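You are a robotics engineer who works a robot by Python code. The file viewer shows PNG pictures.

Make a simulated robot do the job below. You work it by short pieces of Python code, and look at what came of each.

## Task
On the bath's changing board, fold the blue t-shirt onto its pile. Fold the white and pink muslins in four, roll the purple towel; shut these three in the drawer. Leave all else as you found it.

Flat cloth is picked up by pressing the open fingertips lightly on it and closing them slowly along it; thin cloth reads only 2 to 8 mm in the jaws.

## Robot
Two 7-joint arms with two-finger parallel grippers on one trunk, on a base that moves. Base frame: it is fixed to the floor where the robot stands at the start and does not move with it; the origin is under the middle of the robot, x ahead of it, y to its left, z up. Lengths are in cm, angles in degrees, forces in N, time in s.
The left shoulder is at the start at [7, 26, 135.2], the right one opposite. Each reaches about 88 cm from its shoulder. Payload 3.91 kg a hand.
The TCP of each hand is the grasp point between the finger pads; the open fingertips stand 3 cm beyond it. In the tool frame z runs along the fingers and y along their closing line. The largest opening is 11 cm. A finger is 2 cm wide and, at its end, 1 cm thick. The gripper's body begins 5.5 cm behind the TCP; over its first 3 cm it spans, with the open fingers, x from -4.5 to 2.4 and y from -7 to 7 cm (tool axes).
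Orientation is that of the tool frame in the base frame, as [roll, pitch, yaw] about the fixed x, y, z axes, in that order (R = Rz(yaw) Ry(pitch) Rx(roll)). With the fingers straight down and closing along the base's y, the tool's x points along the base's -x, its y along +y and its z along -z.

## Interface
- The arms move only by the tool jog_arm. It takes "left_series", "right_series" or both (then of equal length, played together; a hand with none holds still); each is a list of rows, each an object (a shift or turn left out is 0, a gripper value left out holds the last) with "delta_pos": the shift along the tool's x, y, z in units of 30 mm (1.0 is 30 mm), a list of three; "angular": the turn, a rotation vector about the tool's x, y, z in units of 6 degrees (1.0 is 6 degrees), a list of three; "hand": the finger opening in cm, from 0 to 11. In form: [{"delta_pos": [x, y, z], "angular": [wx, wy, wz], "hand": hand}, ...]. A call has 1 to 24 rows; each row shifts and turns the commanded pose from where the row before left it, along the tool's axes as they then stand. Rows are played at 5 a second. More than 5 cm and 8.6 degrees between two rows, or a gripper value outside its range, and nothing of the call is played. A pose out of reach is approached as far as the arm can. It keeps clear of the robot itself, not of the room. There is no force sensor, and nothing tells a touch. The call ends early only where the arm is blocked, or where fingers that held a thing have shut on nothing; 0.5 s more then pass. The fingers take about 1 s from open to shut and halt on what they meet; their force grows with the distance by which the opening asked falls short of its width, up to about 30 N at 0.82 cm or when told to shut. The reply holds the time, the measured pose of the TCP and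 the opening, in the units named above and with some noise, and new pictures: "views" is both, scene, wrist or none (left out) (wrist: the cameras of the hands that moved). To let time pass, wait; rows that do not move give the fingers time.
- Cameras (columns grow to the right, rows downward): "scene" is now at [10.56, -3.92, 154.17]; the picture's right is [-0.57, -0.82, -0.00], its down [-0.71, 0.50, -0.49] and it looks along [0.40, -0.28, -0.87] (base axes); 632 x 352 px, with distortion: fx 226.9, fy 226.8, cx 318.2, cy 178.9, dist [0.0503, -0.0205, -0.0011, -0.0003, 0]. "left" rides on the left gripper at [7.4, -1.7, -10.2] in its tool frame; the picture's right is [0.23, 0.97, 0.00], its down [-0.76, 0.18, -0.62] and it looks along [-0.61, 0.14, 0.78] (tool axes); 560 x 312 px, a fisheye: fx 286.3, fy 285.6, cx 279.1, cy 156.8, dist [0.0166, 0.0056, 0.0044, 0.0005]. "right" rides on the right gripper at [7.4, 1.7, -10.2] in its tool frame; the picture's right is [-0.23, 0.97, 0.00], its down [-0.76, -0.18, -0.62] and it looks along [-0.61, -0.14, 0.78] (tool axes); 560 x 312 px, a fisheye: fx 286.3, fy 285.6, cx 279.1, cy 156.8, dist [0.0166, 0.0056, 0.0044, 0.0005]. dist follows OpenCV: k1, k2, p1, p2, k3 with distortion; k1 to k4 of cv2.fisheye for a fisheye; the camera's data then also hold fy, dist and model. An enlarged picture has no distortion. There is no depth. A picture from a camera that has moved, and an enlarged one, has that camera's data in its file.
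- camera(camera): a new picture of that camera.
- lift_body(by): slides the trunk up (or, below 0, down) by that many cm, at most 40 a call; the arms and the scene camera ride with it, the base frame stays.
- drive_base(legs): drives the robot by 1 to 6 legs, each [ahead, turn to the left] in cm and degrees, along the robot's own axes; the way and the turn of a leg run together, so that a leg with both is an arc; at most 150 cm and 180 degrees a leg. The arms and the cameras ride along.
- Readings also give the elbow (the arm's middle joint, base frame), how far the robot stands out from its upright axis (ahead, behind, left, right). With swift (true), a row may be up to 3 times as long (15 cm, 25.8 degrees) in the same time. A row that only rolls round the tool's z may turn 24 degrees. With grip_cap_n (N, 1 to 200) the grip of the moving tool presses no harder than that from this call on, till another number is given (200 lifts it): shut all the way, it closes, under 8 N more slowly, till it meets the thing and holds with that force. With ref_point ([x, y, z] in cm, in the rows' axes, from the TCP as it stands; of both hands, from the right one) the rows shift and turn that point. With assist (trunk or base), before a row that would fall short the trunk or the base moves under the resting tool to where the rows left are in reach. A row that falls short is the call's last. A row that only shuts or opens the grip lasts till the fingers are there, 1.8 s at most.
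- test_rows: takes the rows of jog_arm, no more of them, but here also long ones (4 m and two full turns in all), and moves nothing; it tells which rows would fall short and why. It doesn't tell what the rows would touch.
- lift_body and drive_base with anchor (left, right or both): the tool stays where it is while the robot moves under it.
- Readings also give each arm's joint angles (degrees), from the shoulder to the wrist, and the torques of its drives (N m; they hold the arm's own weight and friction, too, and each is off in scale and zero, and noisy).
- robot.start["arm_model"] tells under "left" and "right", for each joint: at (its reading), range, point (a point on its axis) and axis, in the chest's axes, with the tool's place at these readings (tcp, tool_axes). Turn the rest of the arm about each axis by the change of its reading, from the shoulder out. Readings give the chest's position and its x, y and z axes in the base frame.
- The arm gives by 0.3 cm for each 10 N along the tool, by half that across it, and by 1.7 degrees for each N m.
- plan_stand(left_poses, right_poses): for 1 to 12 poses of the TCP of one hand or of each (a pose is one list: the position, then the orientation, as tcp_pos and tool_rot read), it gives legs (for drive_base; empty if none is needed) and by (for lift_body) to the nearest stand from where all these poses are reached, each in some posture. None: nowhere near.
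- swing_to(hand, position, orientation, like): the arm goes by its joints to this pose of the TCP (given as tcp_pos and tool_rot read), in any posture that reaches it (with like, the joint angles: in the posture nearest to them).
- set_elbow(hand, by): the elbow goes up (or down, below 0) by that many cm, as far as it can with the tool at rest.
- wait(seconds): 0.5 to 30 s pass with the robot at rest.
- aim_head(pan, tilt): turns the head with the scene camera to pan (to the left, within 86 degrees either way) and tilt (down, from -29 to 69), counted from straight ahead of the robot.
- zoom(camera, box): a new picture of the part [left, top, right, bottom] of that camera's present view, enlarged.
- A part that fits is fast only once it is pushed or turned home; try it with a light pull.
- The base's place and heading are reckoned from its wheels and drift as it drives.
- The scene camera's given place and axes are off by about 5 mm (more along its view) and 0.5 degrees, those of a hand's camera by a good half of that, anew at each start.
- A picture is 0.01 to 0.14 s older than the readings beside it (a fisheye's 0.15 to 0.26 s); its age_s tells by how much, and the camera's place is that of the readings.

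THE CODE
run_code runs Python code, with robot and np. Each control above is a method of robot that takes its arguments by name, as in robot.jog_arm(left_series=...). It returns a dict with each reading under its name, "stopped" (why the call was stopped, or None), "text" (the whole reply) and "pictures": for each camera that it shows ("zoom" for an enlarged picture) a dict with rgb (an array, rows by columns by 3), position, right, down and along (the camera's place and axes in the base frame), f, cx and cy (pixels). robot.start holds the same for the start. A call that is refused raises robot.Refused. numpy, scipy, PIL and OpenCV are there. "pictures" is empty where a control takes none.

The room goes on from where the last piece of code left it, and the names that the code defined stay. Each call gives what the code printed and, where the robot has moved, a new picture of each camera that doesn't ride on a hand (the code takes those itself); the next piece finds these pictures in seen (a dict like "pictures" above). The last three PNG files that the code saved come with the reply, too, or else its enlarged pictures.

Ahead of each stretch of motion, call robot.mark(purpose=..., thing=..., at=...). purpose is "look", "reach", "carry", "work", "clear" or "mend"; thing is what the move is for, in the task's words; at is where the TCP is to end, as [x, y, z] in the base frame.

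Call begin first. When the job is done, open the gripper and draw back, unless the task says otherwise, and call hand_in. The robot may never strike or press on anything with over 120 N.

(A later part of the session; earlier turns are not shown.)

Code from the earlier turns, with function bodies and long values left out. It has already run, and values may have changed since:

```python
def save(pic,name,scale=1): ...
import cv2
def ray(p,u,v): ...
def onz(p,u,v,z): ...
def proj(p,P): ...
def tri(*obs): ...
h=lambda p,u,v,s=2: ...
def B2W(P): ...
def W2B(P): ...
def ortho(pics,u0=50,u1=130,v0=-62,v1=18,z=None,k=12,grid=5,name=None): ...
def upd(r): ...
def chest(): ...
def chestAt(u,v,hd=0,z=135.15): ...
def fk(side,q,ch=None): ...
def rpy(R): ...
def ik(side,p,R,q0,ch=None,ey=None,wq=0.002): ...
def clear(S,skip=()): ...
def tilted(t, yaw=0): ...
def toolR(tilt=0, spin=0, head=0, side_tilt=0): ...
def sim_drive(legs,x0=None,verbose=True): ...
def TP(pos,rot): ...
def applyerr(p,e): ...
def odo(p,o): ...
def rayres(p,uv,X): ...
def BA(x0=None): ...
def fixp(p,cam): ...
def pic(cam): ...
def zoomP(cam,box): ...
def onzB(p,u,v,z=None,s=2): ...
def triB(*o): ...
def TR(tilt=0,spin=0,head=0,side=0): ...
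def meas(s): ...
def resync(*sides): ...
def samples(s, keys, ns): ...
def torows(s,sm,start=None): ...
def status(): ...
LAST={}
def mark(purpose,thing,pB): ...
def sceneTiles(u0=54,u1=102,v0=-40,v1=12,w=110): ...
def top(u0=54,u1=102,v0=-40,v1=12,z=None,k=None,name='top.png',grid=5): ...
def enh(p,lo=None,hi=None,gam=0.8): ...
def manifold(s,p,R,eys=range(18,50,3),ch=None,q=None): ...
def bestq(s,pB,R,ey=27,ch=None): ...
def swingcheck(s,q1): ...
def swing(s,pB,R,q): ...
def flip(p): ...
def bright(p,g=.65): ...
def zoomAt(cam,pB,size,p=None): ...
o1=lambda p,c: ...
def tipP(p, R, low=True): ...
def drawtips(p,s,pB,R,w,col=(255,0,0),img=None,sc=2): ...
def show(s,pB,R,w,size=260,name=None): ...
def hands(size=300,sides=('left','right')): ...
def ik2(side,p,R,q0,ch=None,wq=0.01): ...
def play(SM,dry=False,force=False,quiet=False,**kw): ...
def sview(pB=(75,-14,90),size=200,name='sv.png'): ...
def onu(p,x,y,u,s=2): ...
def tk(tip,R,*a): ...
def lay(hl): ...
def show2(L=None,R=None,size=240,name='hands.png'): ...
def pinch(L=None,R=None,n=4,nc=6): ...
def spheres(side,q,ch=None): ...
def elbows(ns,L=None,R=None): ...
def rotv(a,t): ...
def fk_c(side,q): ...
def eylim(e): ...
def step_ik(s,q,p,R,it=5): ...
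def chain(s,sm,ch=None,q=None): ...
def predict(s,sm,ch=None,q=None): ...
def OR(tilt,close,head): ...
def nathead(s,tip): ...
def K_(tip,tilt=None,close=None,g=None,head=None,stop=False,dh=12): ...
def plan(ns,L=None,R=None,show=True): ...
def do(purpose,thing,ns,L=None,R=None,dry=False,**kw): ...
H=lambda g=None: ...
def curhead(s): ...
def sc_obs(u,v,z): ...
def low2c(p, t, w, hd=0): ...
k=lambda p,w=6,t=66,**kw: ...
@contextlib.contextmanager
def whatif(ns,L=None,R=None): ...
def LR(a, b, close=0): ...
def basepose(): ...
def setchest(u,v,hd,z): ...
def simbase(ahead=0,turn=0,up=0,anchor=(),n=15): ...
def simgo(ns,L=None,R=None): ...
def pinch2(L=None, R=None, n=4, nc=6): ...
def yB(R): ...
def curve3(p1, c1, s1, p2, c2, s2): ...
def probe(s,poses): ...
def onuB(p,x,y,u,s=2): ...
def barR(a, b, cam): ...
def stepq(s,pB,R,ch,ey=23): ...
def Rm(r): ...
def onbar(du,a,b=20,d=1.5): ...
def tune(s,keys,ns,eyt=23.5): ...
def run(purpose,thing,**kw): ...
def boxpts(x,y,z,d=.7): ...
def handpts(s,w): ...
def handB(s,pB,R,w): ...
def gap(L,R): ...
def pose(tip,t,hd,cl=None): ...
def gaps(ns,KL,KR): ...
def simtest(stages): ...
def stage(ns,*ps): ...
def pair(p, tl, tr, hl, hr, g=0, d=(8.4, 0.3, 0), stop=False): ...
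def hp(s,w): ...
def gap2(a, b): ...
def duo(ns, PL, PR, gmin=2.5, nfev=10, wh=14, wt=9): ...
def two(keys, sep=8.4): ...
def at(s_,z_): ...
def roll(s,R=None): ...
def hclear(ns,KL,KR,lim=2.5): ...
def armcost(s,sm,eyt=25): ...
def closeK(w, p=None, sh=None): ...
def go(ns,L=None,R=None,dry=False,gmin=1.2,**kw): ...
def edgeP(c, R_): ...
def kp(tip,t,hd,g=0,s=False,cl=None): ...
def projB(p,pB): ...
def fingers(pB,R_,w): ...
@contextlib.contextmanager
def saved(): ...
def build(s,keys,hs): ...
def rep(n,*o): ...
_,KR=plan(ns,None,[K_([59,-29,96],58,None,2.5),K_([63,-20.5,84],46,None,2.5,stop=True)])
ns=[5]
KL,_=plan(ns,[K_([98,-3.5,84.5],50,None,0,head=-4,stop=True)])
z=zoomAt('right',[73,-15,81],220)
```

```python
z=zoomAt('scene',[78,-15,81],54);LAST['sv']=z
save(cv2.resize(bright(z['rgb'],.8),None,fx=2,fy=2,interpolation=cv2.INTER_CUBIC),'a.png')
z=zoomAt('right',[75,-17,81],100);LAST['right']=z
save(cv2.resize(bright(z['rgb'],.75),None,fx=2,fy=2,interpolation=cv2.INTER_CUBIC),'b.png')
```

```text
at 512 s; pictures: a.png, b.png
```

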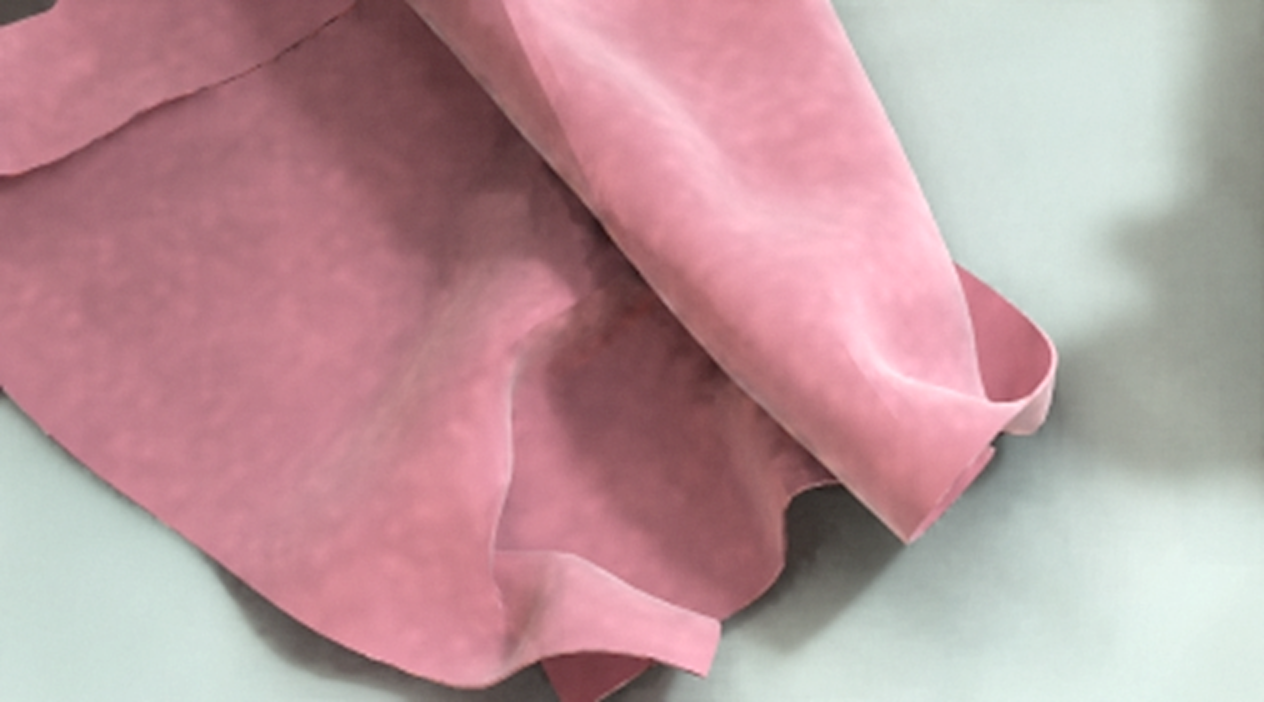

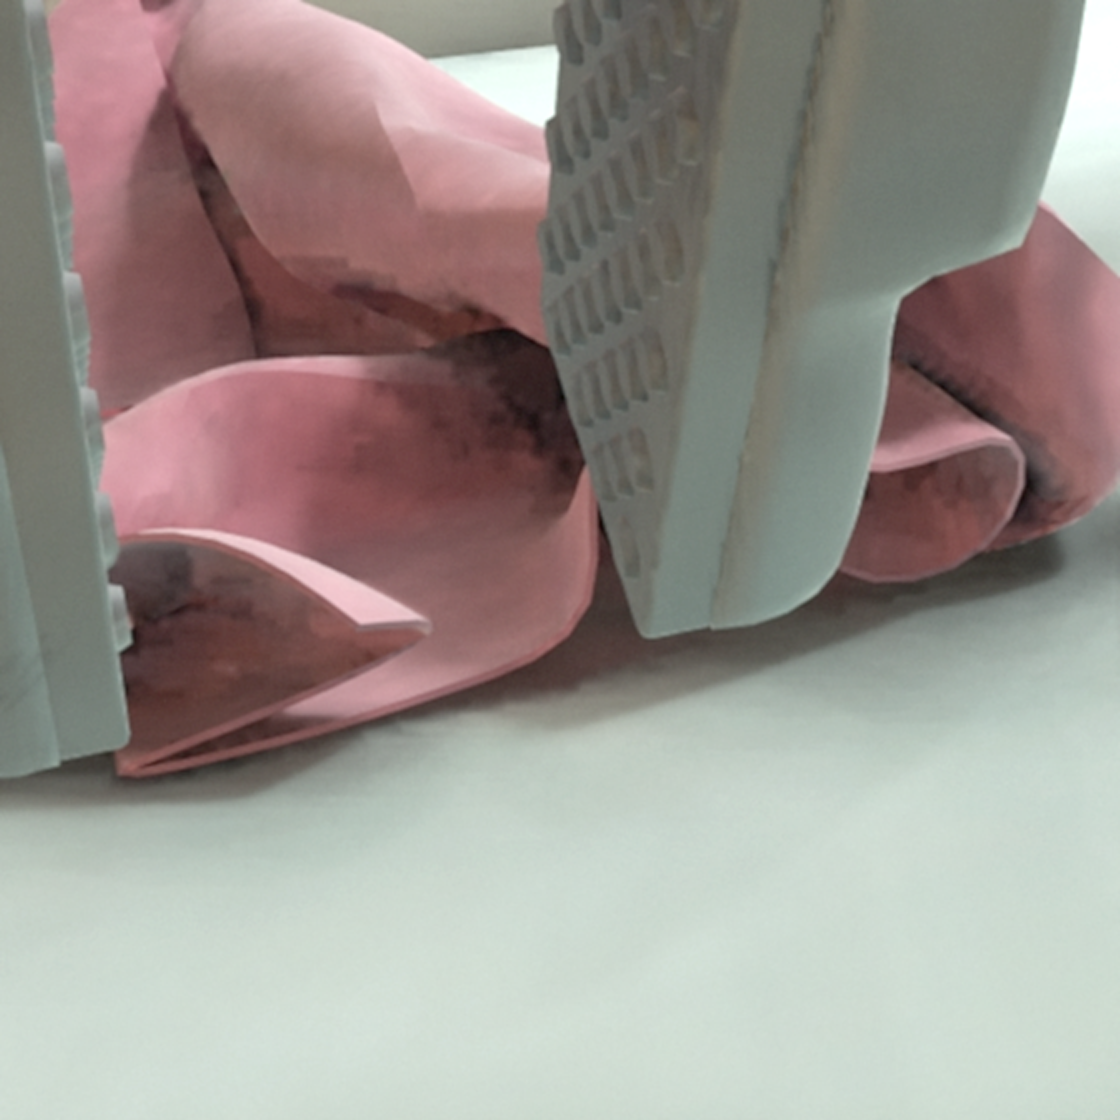

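```python
sv,ra=LAST['sv'],LAST['right']
for n,a,b in (('tip',(708,677),(358,628)),('foldend',(720,622),(430,628)),('crest',(600,651),(160,540)),('pleat',(575,716),(125,772)),('bottom edge',(780,570),(570,630)),('A',(385,-15),(255,352))):
    print(n,triB((sv,*a,2),(ra,*b,2)))
```

```text
tip (array([ 71.69, -16.54,  81.33]), array([0.06, 0.06]))
foldend (array([ 72.9 , -16.65,  80.9 ]), array([0.05, 0.05]))
crest (array([ 71.79, -14.82,  82.12]), array([0.05, 0.05]))
pleat (array([ 71.54, -14.25,  80.2 ]), array([0.04, 0.04]))
bottom edge (array([ 74.05, -17.53,  80.46]), array([0.11, 0.11]))
A (array([85.7 , -9.64, 80.56]), array([0.32, 0.32]))
at 512 s; pictures: none, as the robot has not moved
```

```python
RRg=OR(44,42,42);gR=edgeP([72.1,-16.1,80.35],RRg)
RLg=OR(40,-8,-8);gL=edgeP([86.3,-7.5,80.1],RLg)
ns=[2,3,4]
KL=[kp([97.8,-3.6,83.6],50,-4,2.0,s=True),kp([91,-6,86],45,-6,2.2),(gL+[-1.3,0,3.4],RLg,2.2,'s')]
KR=[(None,None,2.5),kp([67,-19,84],45,36,3.0),(gR+[-1.5,-1.3,2.6],RRg,3.4,'s')]
print(gaps(ns,KL,KR));hclear(ns,KL,KR,3)
mark('reach','pink muslin',gR)
go(ns,L=KL,R=KR)
show2((gL,RLg,2.2),(gR,RRg,3.4),220)
top(62,102,-28,8)
```

```text
[20.1, 14.5, 9.7, 6.3]
 hand clear {('left', 'shelf'): (2.9, 0)}
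rows 9 max step 3.2 cm 2.5 deg
  left q [5, -2, 16, 84, -1, -48, -6] ikerr 0.00 dq 10 maxJ5 3 elb [ 41.  -4. 105.] {'shelf': (2.8, 12)}
  right q [32, -9, -78, 55, -12, -27, 37] ikerr 0.00 dq 8 maxJ5 12 elb [ 41. -48. 112.] {}
  test: every row is in reach
L [83.74 -7.21 86.46] err [-0.04  0.11  0.08] 0.2 w 2.07 q [5, -3, 17, 84, -1, -48, -7] elb [ 41.  -4. 105.] {}
R [ 69.65 -18.32  85.86] err [0.11 0.04 0.13] 0.2 w 3.43 q [28, -10, -70, 54, -13, -28, 29] elb [ 39. -47. 111.] {}
  t 515.0 chest [ 20.42 -23.45 142.76]
at 515 s; pictures: scene, hands.png, top.png
```

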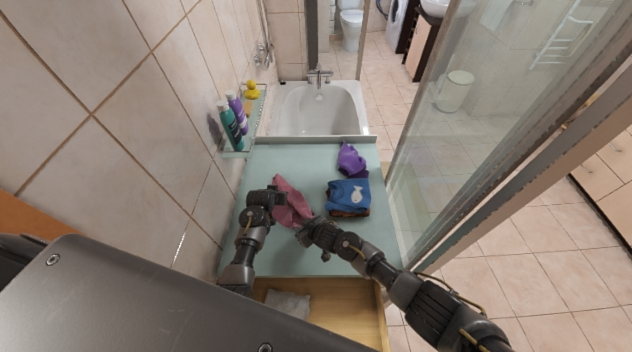

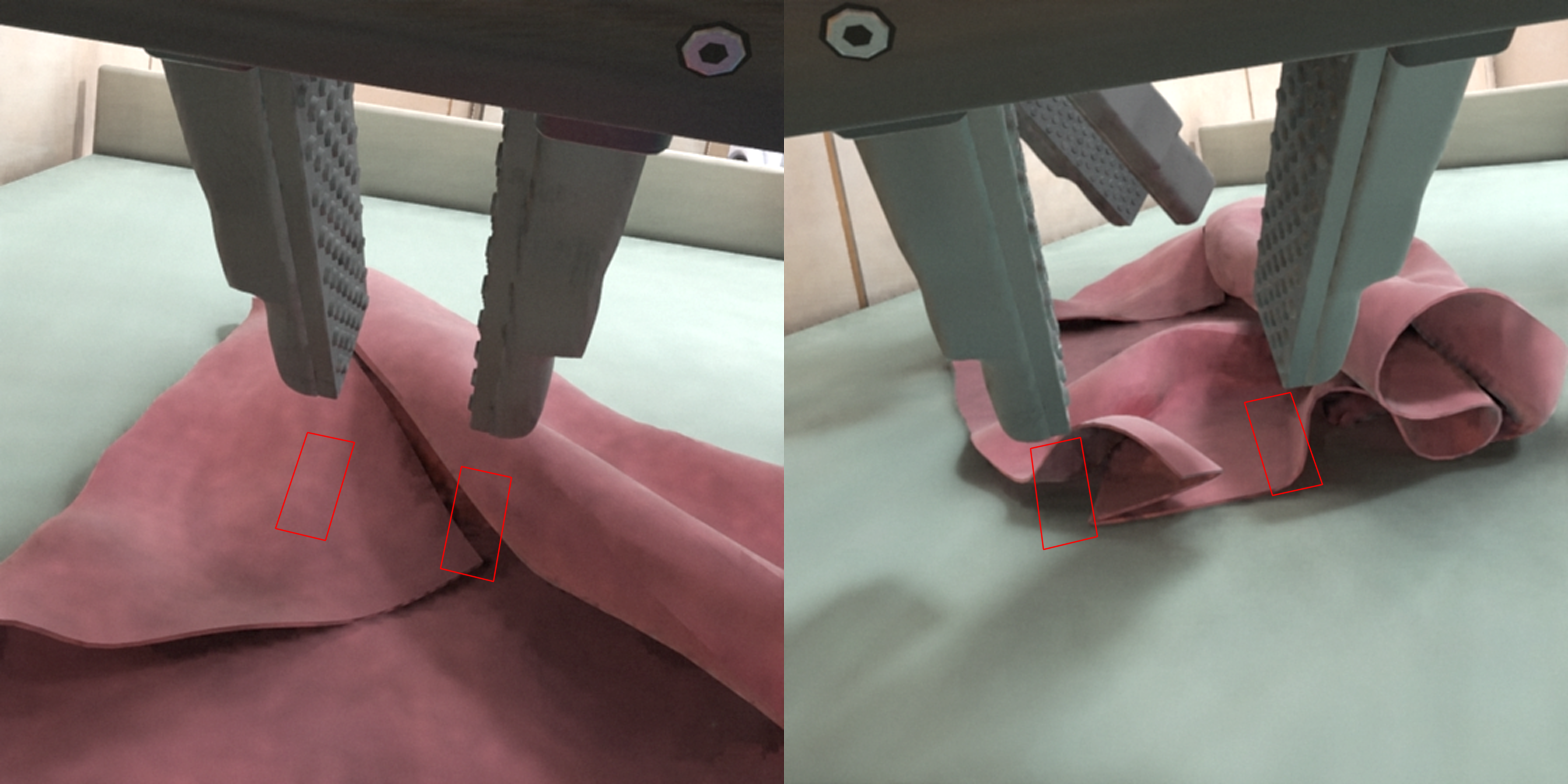

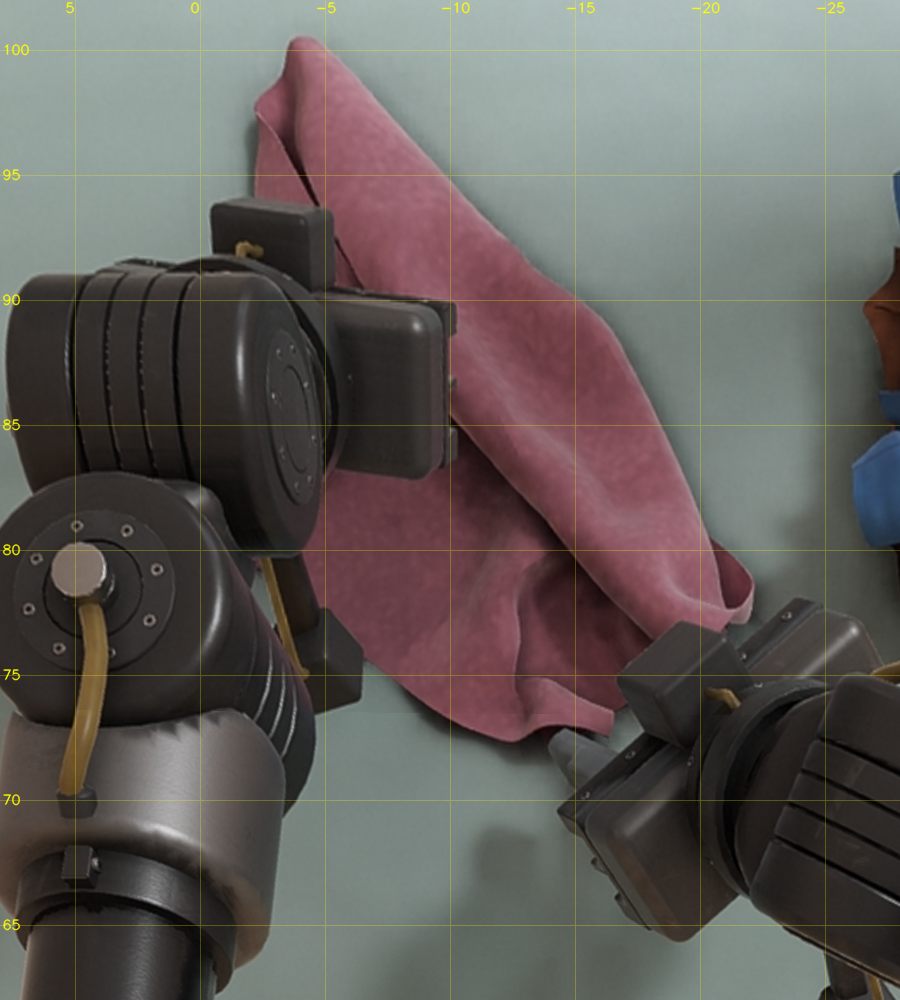

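```python
gR=edgeP([71.85,-16.3,80.55],RRg);gL=edgeP([86.3,-7.35,80.15],RLg)
mark('reach','pink muslin',gR)
KL=[(gL,RLg,2.2,'s'),(None,None,2.2,'s'),(None,None,1.5),(None,None,0),(None,None,0)]
KR=[(gR,RRg,3.4,'s'),(None,None,2.6,'s'),(None,None,1.5),(None,None,0),(None,None,0)]
ns=[3,1,2,1,2]
print(gaps(ns,KL,KR));elbows(ns,KL,KR)
go(ns,L=KL,R=KR,quiet=True)
mark('carry','pink muslin',gR+[-1,-1,3])
go([3],L=[(gL+[-0.8,0.8,3],RLg,0,'s')],R=[(gR+[-1,-1.2,3],RRg,0,'s')],quiet=True)
hands(260)
```

```text
[4.9, 4.9, 5.3, 5.8]
left ey [25, 26, 26, 26, 26] J5 [-1, -1, -1, -1, -1] {} 0.0
right ey [16, 15, 15, 15, 15] J5 [-10, -12, -12, -12, -12] {'board': (3.0, 15)} 3.61
rows 9 max step 1.6 cm 0.0 deg
  left q [8, -2, 17, 73, -1, -41, -7] ikerr 0.00 dq 5 maxJ5 1 elb [ 43.  -4. 106.] {}
  right q [30, -12, -73, 44, -12, -22, 30] ikerr 3.61 dq 20 maxJ5 12 elb [ 40. -46. 112.] {'board': (3.0, 15)}
  test: right hand would fall short: row 3 (row 3: the arm would meet the robot's body; short by 0.7 cm and 0.0 degrees; the last pose is in reach with the trunk moved by -5.0 cm; with assist the robot looks for a place from which the rows are in reach)
Traceback (most recent call last):
  File "code254", line 8, in <module>
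    go(ns,L=KL,R=KR,quiet=True)
    ~~^^^^^^^^^^^^^^^^^^^^^^^^^
  File "code185", line 8, in go
    return _go(ns,L=L,R=R,dry=dry,**kw)
  File "code17", line 75, in go
    return play(SM,dry,**kw)
  File "code28", line 33, in play
    if bad and not force: raise RuntimeError('NOT PLAYED')
                          ^^^^^^^^^^^^^^^^^^^^^^^^^^^^^^^^
RuntimeError: NOT PLAYED
at 515 s; pictures: scene
```

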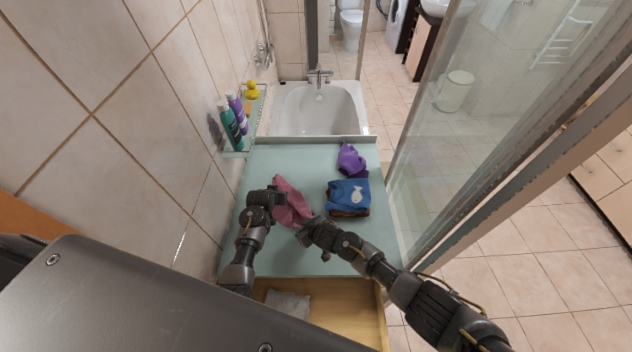

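```python
for tn in(18.4,):
  with saved():
    simbase(turn=tn,anchor=('left','right'))
    elbows(ns,KL,KR)
    with whatif(ns,KL,KR):
        n2=[4,6,5,5,6]
        A_,B_=plan(n2,[K_([83,-5,89],46,None,0),K_([76,-2.5,106],58,None,0),K_([74,-1.5,112],62,None,0),K_([65,-1.5,102],58,None,0),K_([56,-1.5,94],54,None,0)],
                 [K_([71,-19,88],46,None,0),K_([73,-22,106],58,None,0),K_([74,-25,112],62,None,0),K_([65,-25,102],58,None,0),K_([56,-25,94],54,None,0)])
        print(gaps(n2,A_,B_))
```

```text
base [ 20.6 -23.2  -0.  142.8] ikerr 0.0 {'left': [17, -10, 0, 65, 5, -43, -14], 'right': [22, 8, -64, 76, -5, -37, 33]} {('right', 'post'): (3.7, 5), ('right', 'board'): (3.5, 16), ('right', 'pile'): (2.6, 17)}
left ey [20, 20, 20, 20, 20] J5 [5, 4, 4, 4, 4] {} 0.0
right ey [28, 26, 26, 26, 26] J5 [-4, -4, -4, -4, -4] {} 0.0
 tilts [54, 62, 63, 58, 54]
 tilts [35, 48, 63, 58, 53]
L heads [-12, -10, -6, -10, -14]
R heads [23, 33, 32, 31, 34]
left ey [20, 21, 21, 21, 21, 22, 22, 22, 22, 22, 22, 22, 22] J5 [1, -8, -13, -18, -23, -27, -28, -28, -29, -29, -29, -30, -30] {'wall': (3.0, 9)} 0.01
right ey [26, 26, 28, 28, 24, 22, 23, 24, 24, 23, 23, 24, 25] J5 [-2, 3, 1, -10, -25, -33, -32, -29, -19, -6, -2, -1, -1] {} 0.01
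[6.4, 5.8, 7.0, 8.9, 10.8, 12.9, 14.7, 14.9, 14.9, 14.9, 15.0, 15.2, 15.4]
at 515 s; pictures: none, as the robot has not moved
```

```python
with saved():
    simbase(turn=13.4,anchor=('left','right'))
    elbows(ns,KL,KR)
mark('reach','pink muslin',gR)
r=upd(robot.drive_base(legs=[[0,13.4]],anchor='both'));print(r['stopped'],basepose());status()
show2((gL,RLg,2.2),(gR,RRg,3.4),220)
```

```text
base [ 20.6 -23.2  -5.  142.8] ikerr 0.01 {'left': [14, -8, 4, 71, 5, -45, -13], 'right': [24, 4, -67, 71, -7, -35, 33]} {('right', 'board'): (3.5, 16), ('right', 'pile'): (2.6, 17)}
left ey [21, 22, 22, 22, 22] J5 [4, 3, 3, 3, 3] {} 0.0
right ey [25, 23, 23, 23, 23] J5 [-7, -6, -6, -6, -6] {} 0.0
None (np.float64(20.34611078569495), np.float64(-23.50699206398445), np.float64(-5.199999999999999))
L [83.75 -7.34 86.44] err [-0.02 -0.02  0.06] 0.4 w 2.07 q [14, -7, 4, 71, 5, -45, -12] elb [ 41.  -4. 107.] {}
R [ 69.64 -18.5   85.86] err [ 0.1  -0.14  0.13] 0.2 w 3.43 q [24, 3, -65, 70, -8, -35, 31] elb [ 42. -51. 109.] {}
  t 517.9 chest [ 20.41 -23.49 142.76]
at 518 s; pictures: scene, hands.png
```

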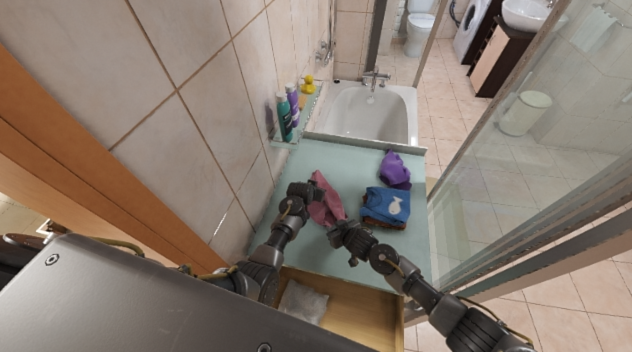

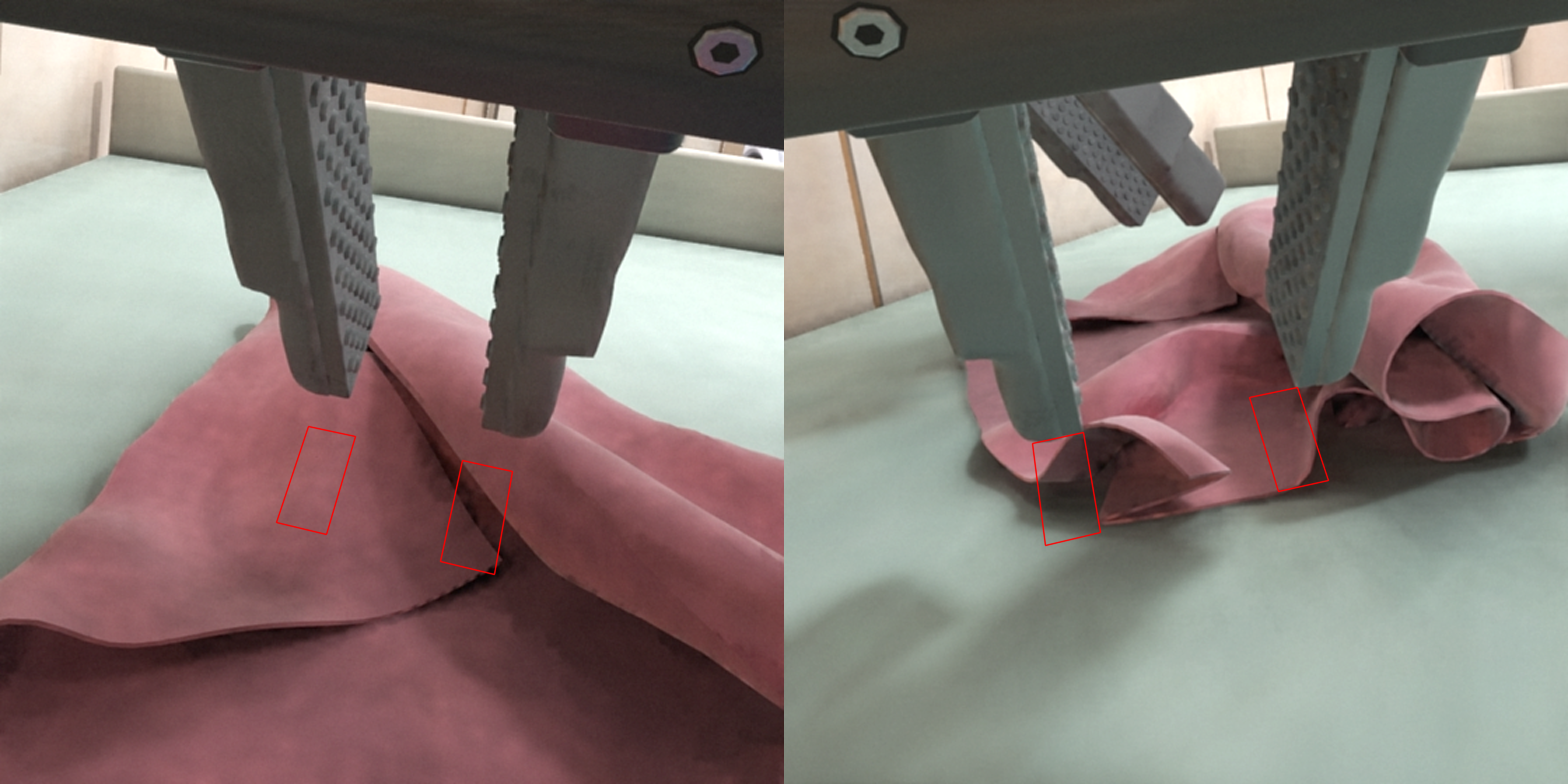

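```python
gR=edgeP([71.8,-16.4,80.55],RRg);gL=edgeP([86.3,-7.45,80.15],RLg)
mark('reach','pink muslin',gR)
KL=[(gL,RLg,2.2,'s'),(None,None,2.2,'s'),(None,None,1.5),(None,None,0),(None,None,0)]
KR=[(gR,RRg,3.4,'s'),(None,None,2.6,'s'),(None,None,1.5),(None,None,0),(None,None,0)]
ns=[3,1,2,1,2]
go(ns,L=KL,R=KR,quiet=True)
mark('carry','pink muslin',gR+[-1,-1,3])
go([3],L=[(gL+[-0.8,0.8,3],RLg,0,'s')],R=[(gR+[-1,-1.2,3],RRg,0,'s')],quiet=True)
hands(260)
```

```text
L [85.05 -7.2  83.13] err [-0.03  0.08  0.1 ] 0.2 w 0.18 q [18, -6, 5, 59, 3, -37, -11] elb [ 44.  -3. 108.] {}
R [ 70.81 -17.37  83.48] err [ 0.08 -0.01  0.15] 0.2 w 0.16 q [25, -1, -66, 60, -6, -29, 30] elb [ 43. -48. 109.] {}
  t 522.2 chest [ 20.37 -23.48 142.76]
L [84.26 -6.39 86.  ] err [-0.02  0.09 -0.03] 0.3 w 0.18 q [15, -6, 5, 70, 3, -44, -11] elb [ 42.  -3. 107.] {}
R [ 69.79 -18.67  86.43] err [ 0.06 -0.11  0.1 ] 0.2 w 0.16 q [24, 4, -64, 72, -8, -36, 31] elb [ 42. -51. 109.] {}
  t 523.3 chest [ 20.43 -23.45 142.76]
at 523 s; pictures: scene, hands.png
```

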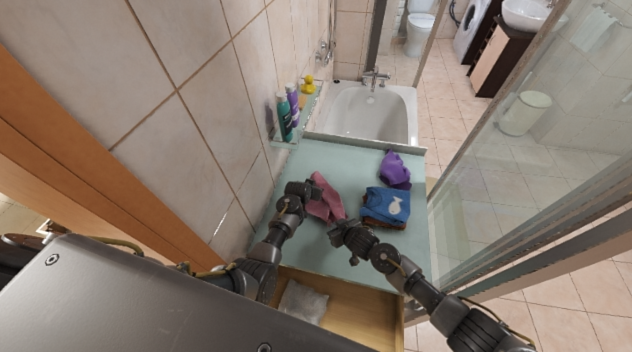

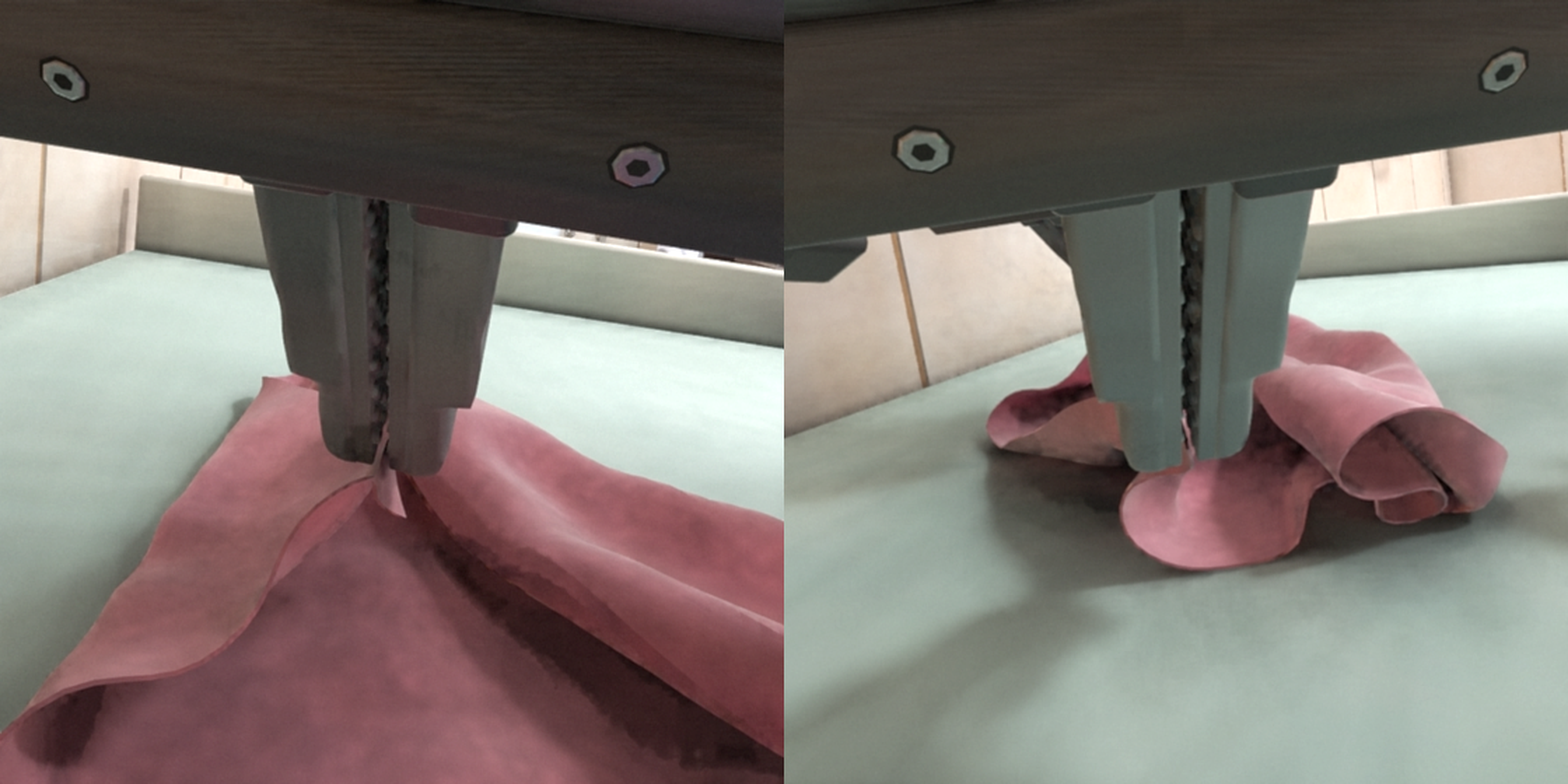

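```python
n2=[3,5]
A_,B_=plan(n2,[K_([82,-5,89],46,None,0),K_([76,-3,101],54,None,0,stop=True)],[K_([71,-19,89],46,None,0),K_([72,-22,101],54,None,0,stop=True)])
mark('carry','pink muslin',B_[-1][0])
go(n2,L=A_,R=B_,quiet=True)
sview((75,-12,90),170)
hands(310)
```

```text
tilts [47, 55]
 tilts [42, 44]
L heads [-7, -8]
R heads [27, 30]
left ey [22, 22, 21, 22] J5 [2, 1, -4, -12] {} 0.0
right ey [26, 26, 27, 26] J5 [-4, 5, -2, -15] {} 0.01
L [ 73.63  -2.64 103.54] err [0.05 0.02 0.07] 0.4 w 0.18 q [-5, -7, 9, 120, -13, -60, -1] elb [ 29.  -2. 105.] {}
R [ 70.25 -23.1  103.97] err [ 0.06 -0.07  0.18] 0.2 w 0.16 q [18, 2, -43, 106, -19, -73, 32] elb [ 39. -51. 107.] {}
  t 525.4 chest [ 20.44 -23.42 142.78]
at 526 s; pictures: scene, sv.png, hands.png
```

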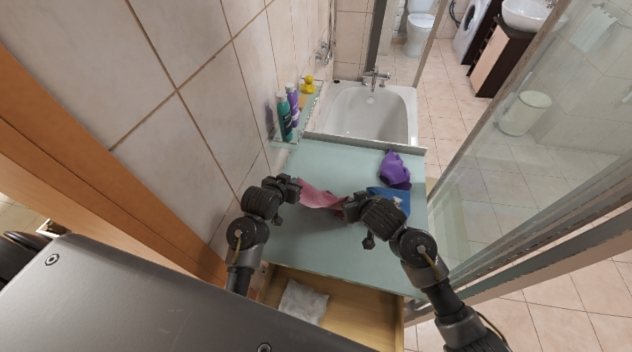

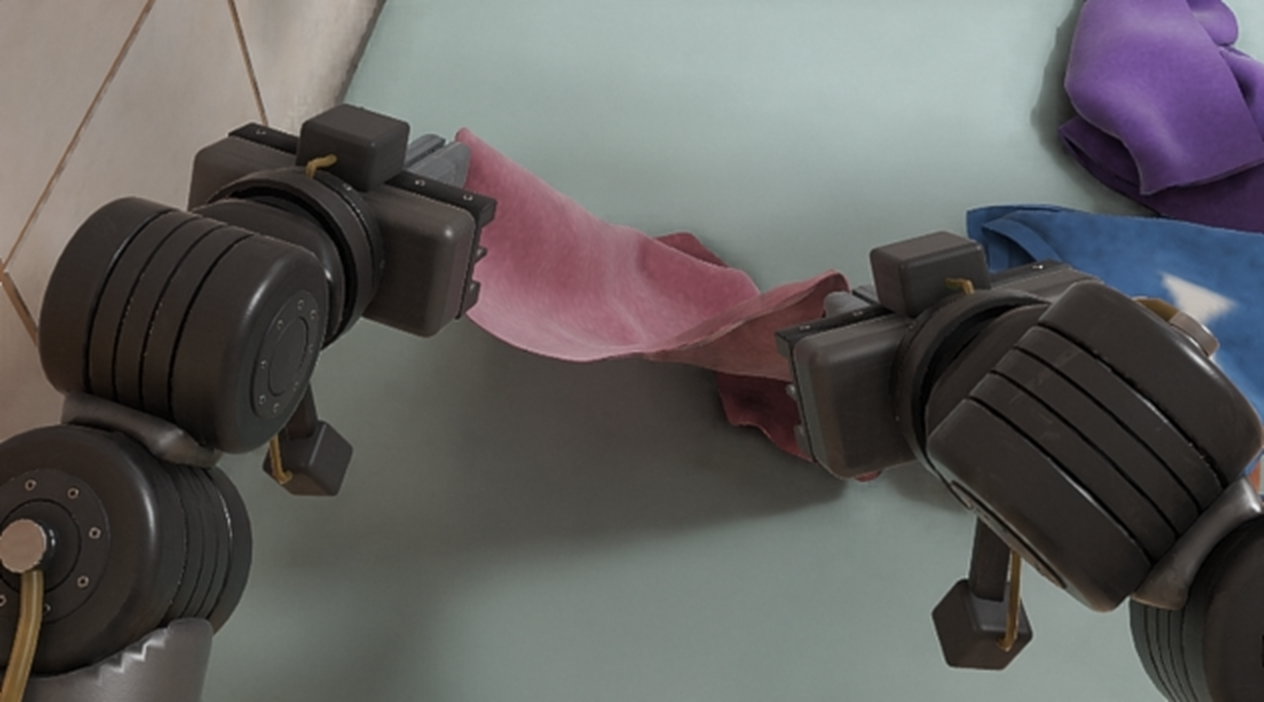

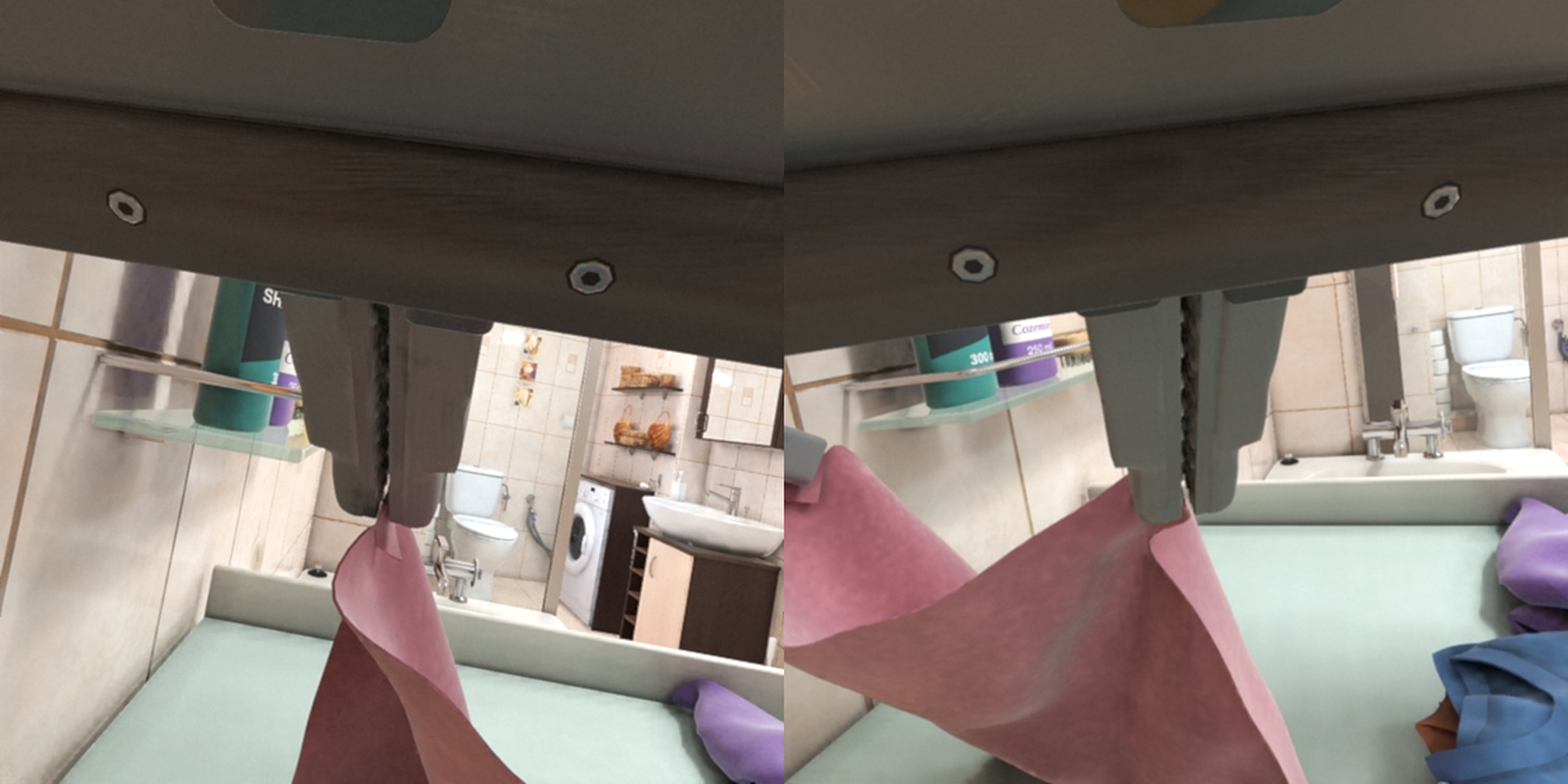

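```python
n2=[5]
A_,B_=plan(n2,[K_([73.5,-0.8,112.5],62,None,0,stop=True)],[K_([73.5,-25.6,112.5],62,None,0,stop=True)])
mark('carry','pink muslin',B_[-1][0])
go(n2,L=A_,R=B_,quiet=True)
sview((74,-13,98),200)
a=flip(zoomP('left',[0,0,560,312]));b=flip(zoomP('right',[0,0,560,312]))
save(np.hstack([cv2.resize(bright(x['rgb']),None,fx=1.4,fy=1.4) for x in(a,b)]),'b.png')
```

```text
tilts [62]
 tilts [58]
L heads [-3]
R heads [28]
left ey [22, 22, 23] J5 [-14, -15, -16] {} 0.0
right ey [26, 26, 24] J5 [-19, -24, -32] {} 0.01
L [ 70.9   -0.78 114.82] err [ 0.04 -0.13  0.11] 0.2 w 0.18 q [-4, -4, 8, 138, -13, -72, 6] elb [ 30.  -1. 105.] {}
R [ 71.32 -26.82 114.93] err [ 0.05 -0.01  0.06] 0.3 w 0.16 q [15, -2, -27, 120, -34, -74, 34] elb [ 38. -49. 107.] {}
  t 527.8 chest [ 20.45 -23.44 142.72]
at 529 s; pictures: scene, sv.png, b.png
```

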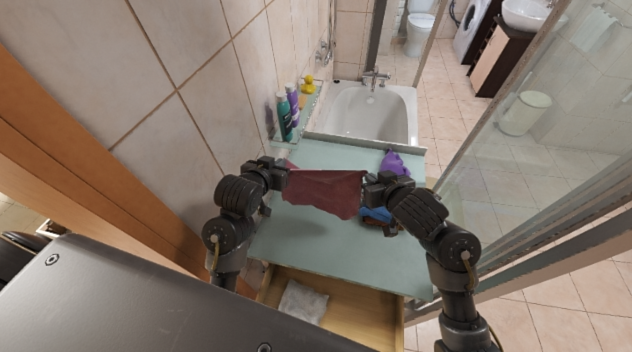

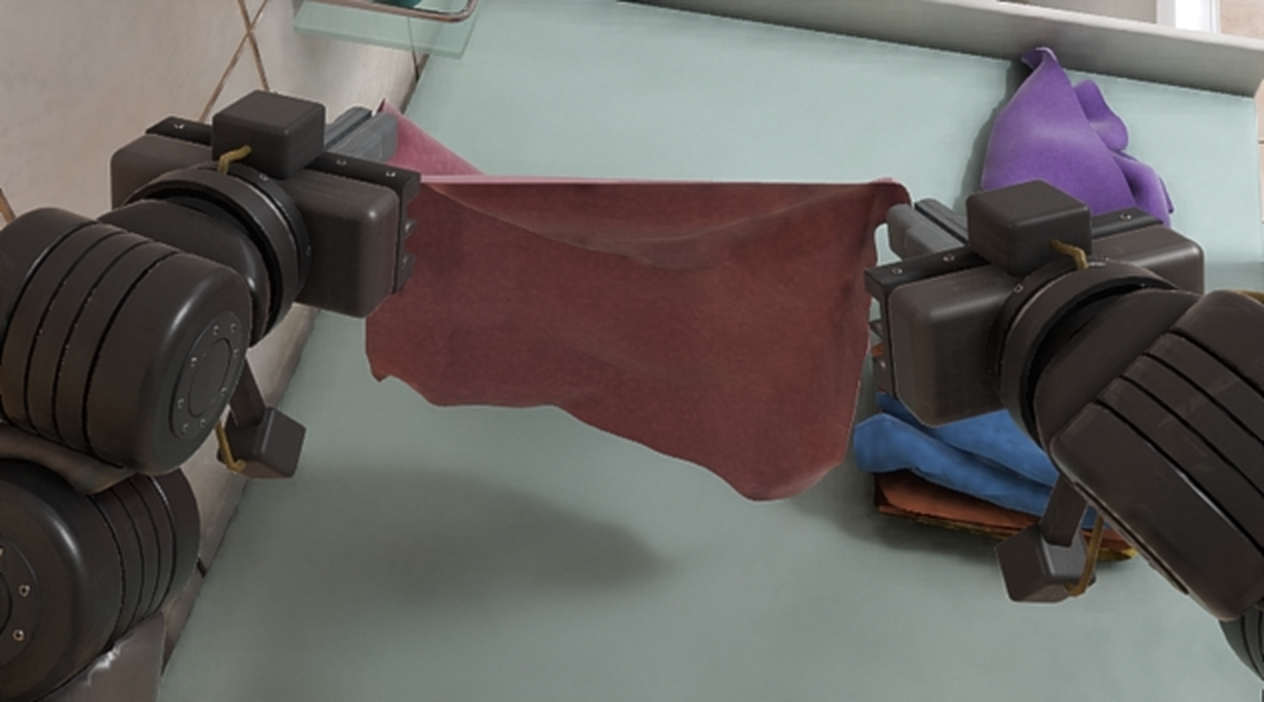

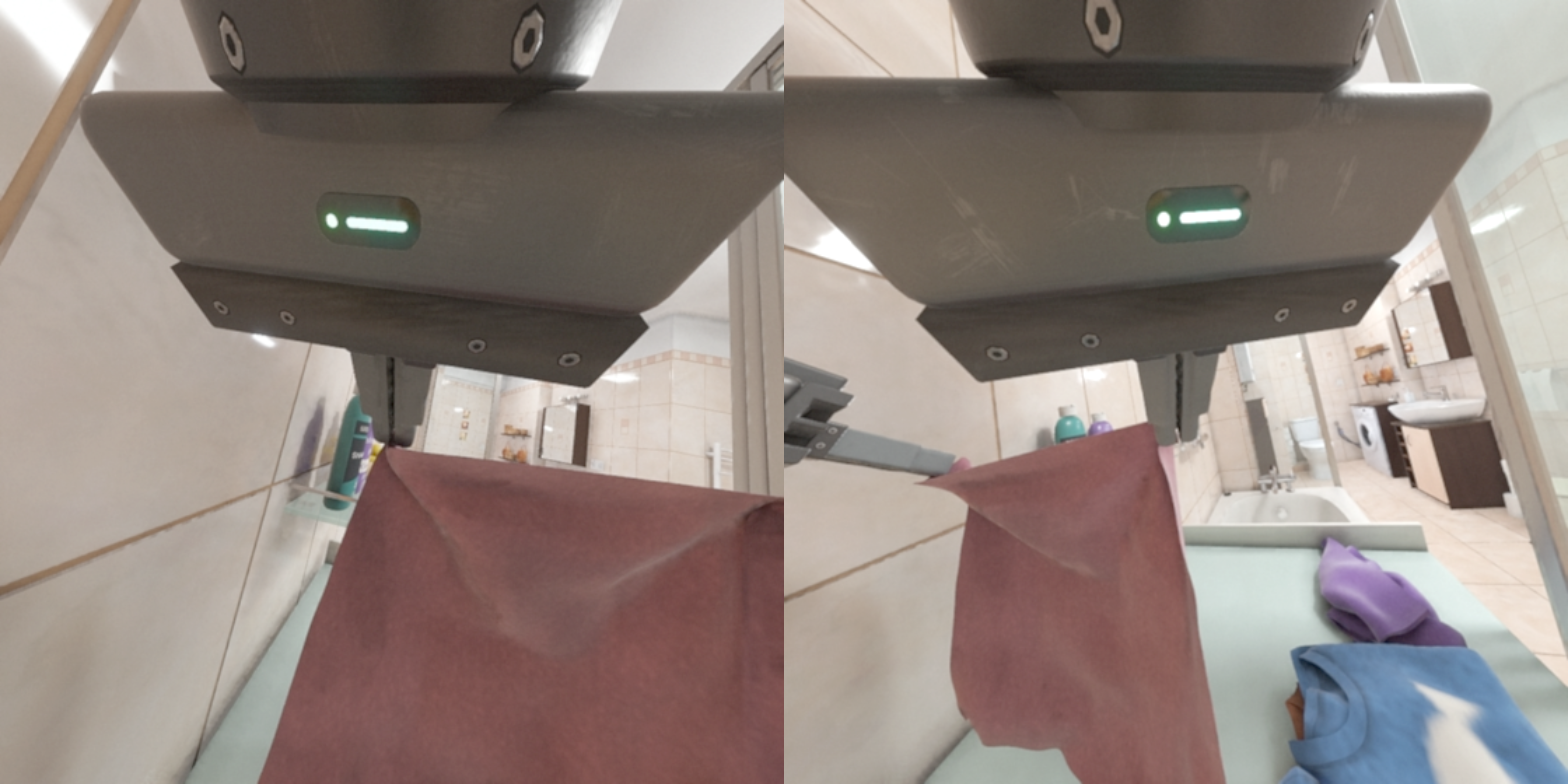

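```python
sv=LAST['sv']
for n,p1,p2 in (('BL',(378,380),(965-784,718)),('b2',(440,403),(982-784,745)),('b3',(558,405),(1060-784,749))):
    print(n,triB((sv,*p1,2),(b,*p2,1.4)))
for p1 in((765,498),(845,460),(700,462)): print(onzB(sv,*p1,83.5,2).round(1))
z=zoomAt('scene',[73,-14,86],100);LAST['sv']=z
save(cv2.resize(bright(z['rgb'],.7),None,fx=2,fy=2,interpolation=cv2.INTER_CUBIC),'a.png')
```

```text
BL (array([74.9 ,  2.95, 88.36]), array([0.07, 0.07]))
b2 (array([74.14, -1.21, 88.2 ]), array([0.04, 0.04]))
b3 (array([76.33, -8.  , 87.  ]), array([0.01, 0.01]))
[ 74.7 -21.4  83.5]
[ 78.4 -25.8  83.5]
[ 76.3 -17.   83.5]
at 529 s; pictures: a.png
```

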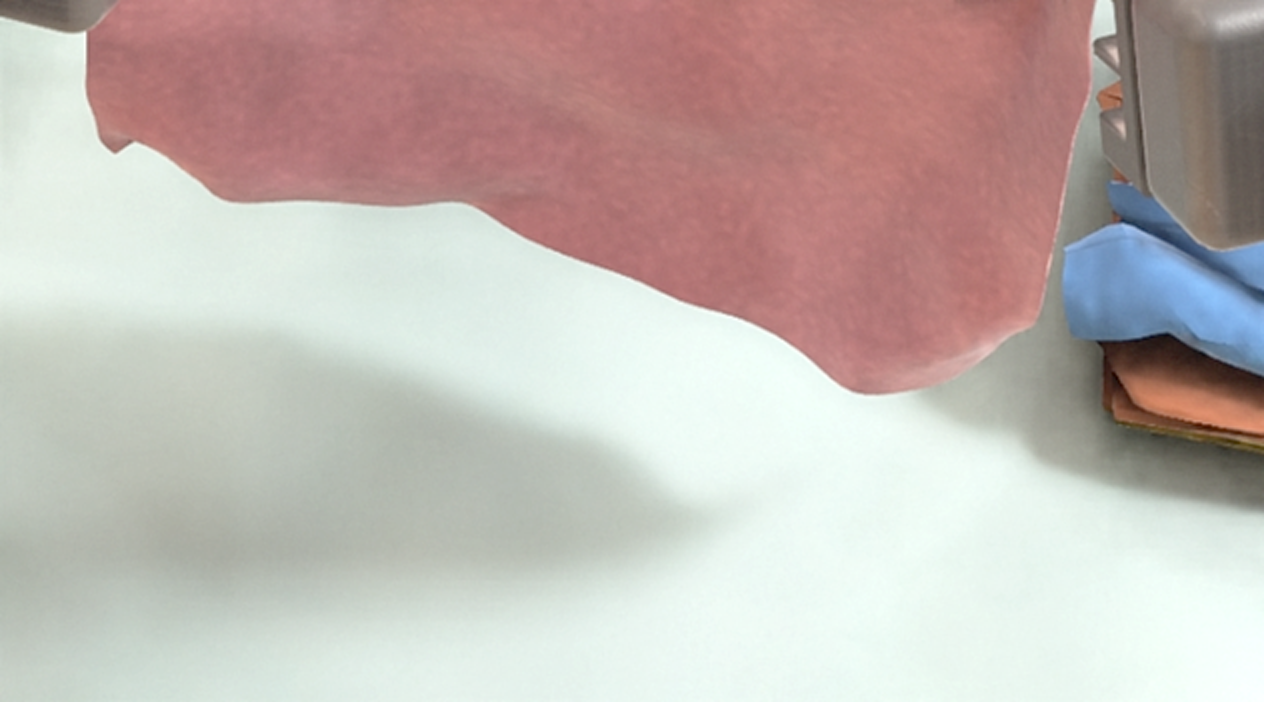

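```python
n2=[3,2,3,3]
P_=[(77,108.3),(73,103.3),(64,96.8),(56.3,92.8)]
A_,B_=plan(n2,[K_([u,v,z-1.3],t,None,0,stop=(i==3)) for i,((u,z),t,v) in enumerate(zip(P_,(60,58,56,54),(0.6,0.7,0.3,0)))],[K_([u,v-24.6,z],t,None,0,stop=(i==3)) for i,((u,z),t,v) in enumerate(zip(P_,(58,56,54,52),(0.6,0.7,0.3,0)))])
mark('work','pink muslin',B_[-1][0])
go(n2,L=A_,R=B_)
top(52,84,-32,10)
hands(310)
```

```text
tilts [60, 58, 56, 54]
 tilts [58, 58, 55, 51]
L heads [-3, -1, -3, -6]
R heads [38, 37, 36, 34]
left ey [25, 25, 22, 22, 22, 23] J5 [-13, -11, -5, -7, -9, -10] {} 0.01
right ey [22, 22, 24, 26, 26, 26] J5 [-42, -46, -30, -15, -3, 4] {} 0.0
rows 11 max step 3.9 cm 4.2 deg
  left q [-39, -6, 8, 123, -10, -30, 0] ikerr 0.01 dq 6 maxJ5 13 elb [  8.   1. 111.] {}
  right q [-19, 3, -37, 116, 4, -47, -12] ikerr 0.00 dq 8 maxJ5 48 elb [ 15. -49. 106.] {}
  test: every row is in reach
L [53.84  0.18 94.09] err [-0.05 -0.06  0.1 ] 0.3 w 0.18 q [-39, -8, 10, 123, -13, -30, -1] elb [  8.  -1. 112.] {}
R [ 54.37 -25.93  95.47] err [-0.01 -0.02  0.08] 0.2 w 0.16 q [-18, 4, -37, 116, 4, -47, -11] elb [ 15. -50. 106.] {}
  t 532.0 chest [ 20.43 -23.46 142.8 ]
at 532 s; pictures: scene, top.png, hands.png
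```

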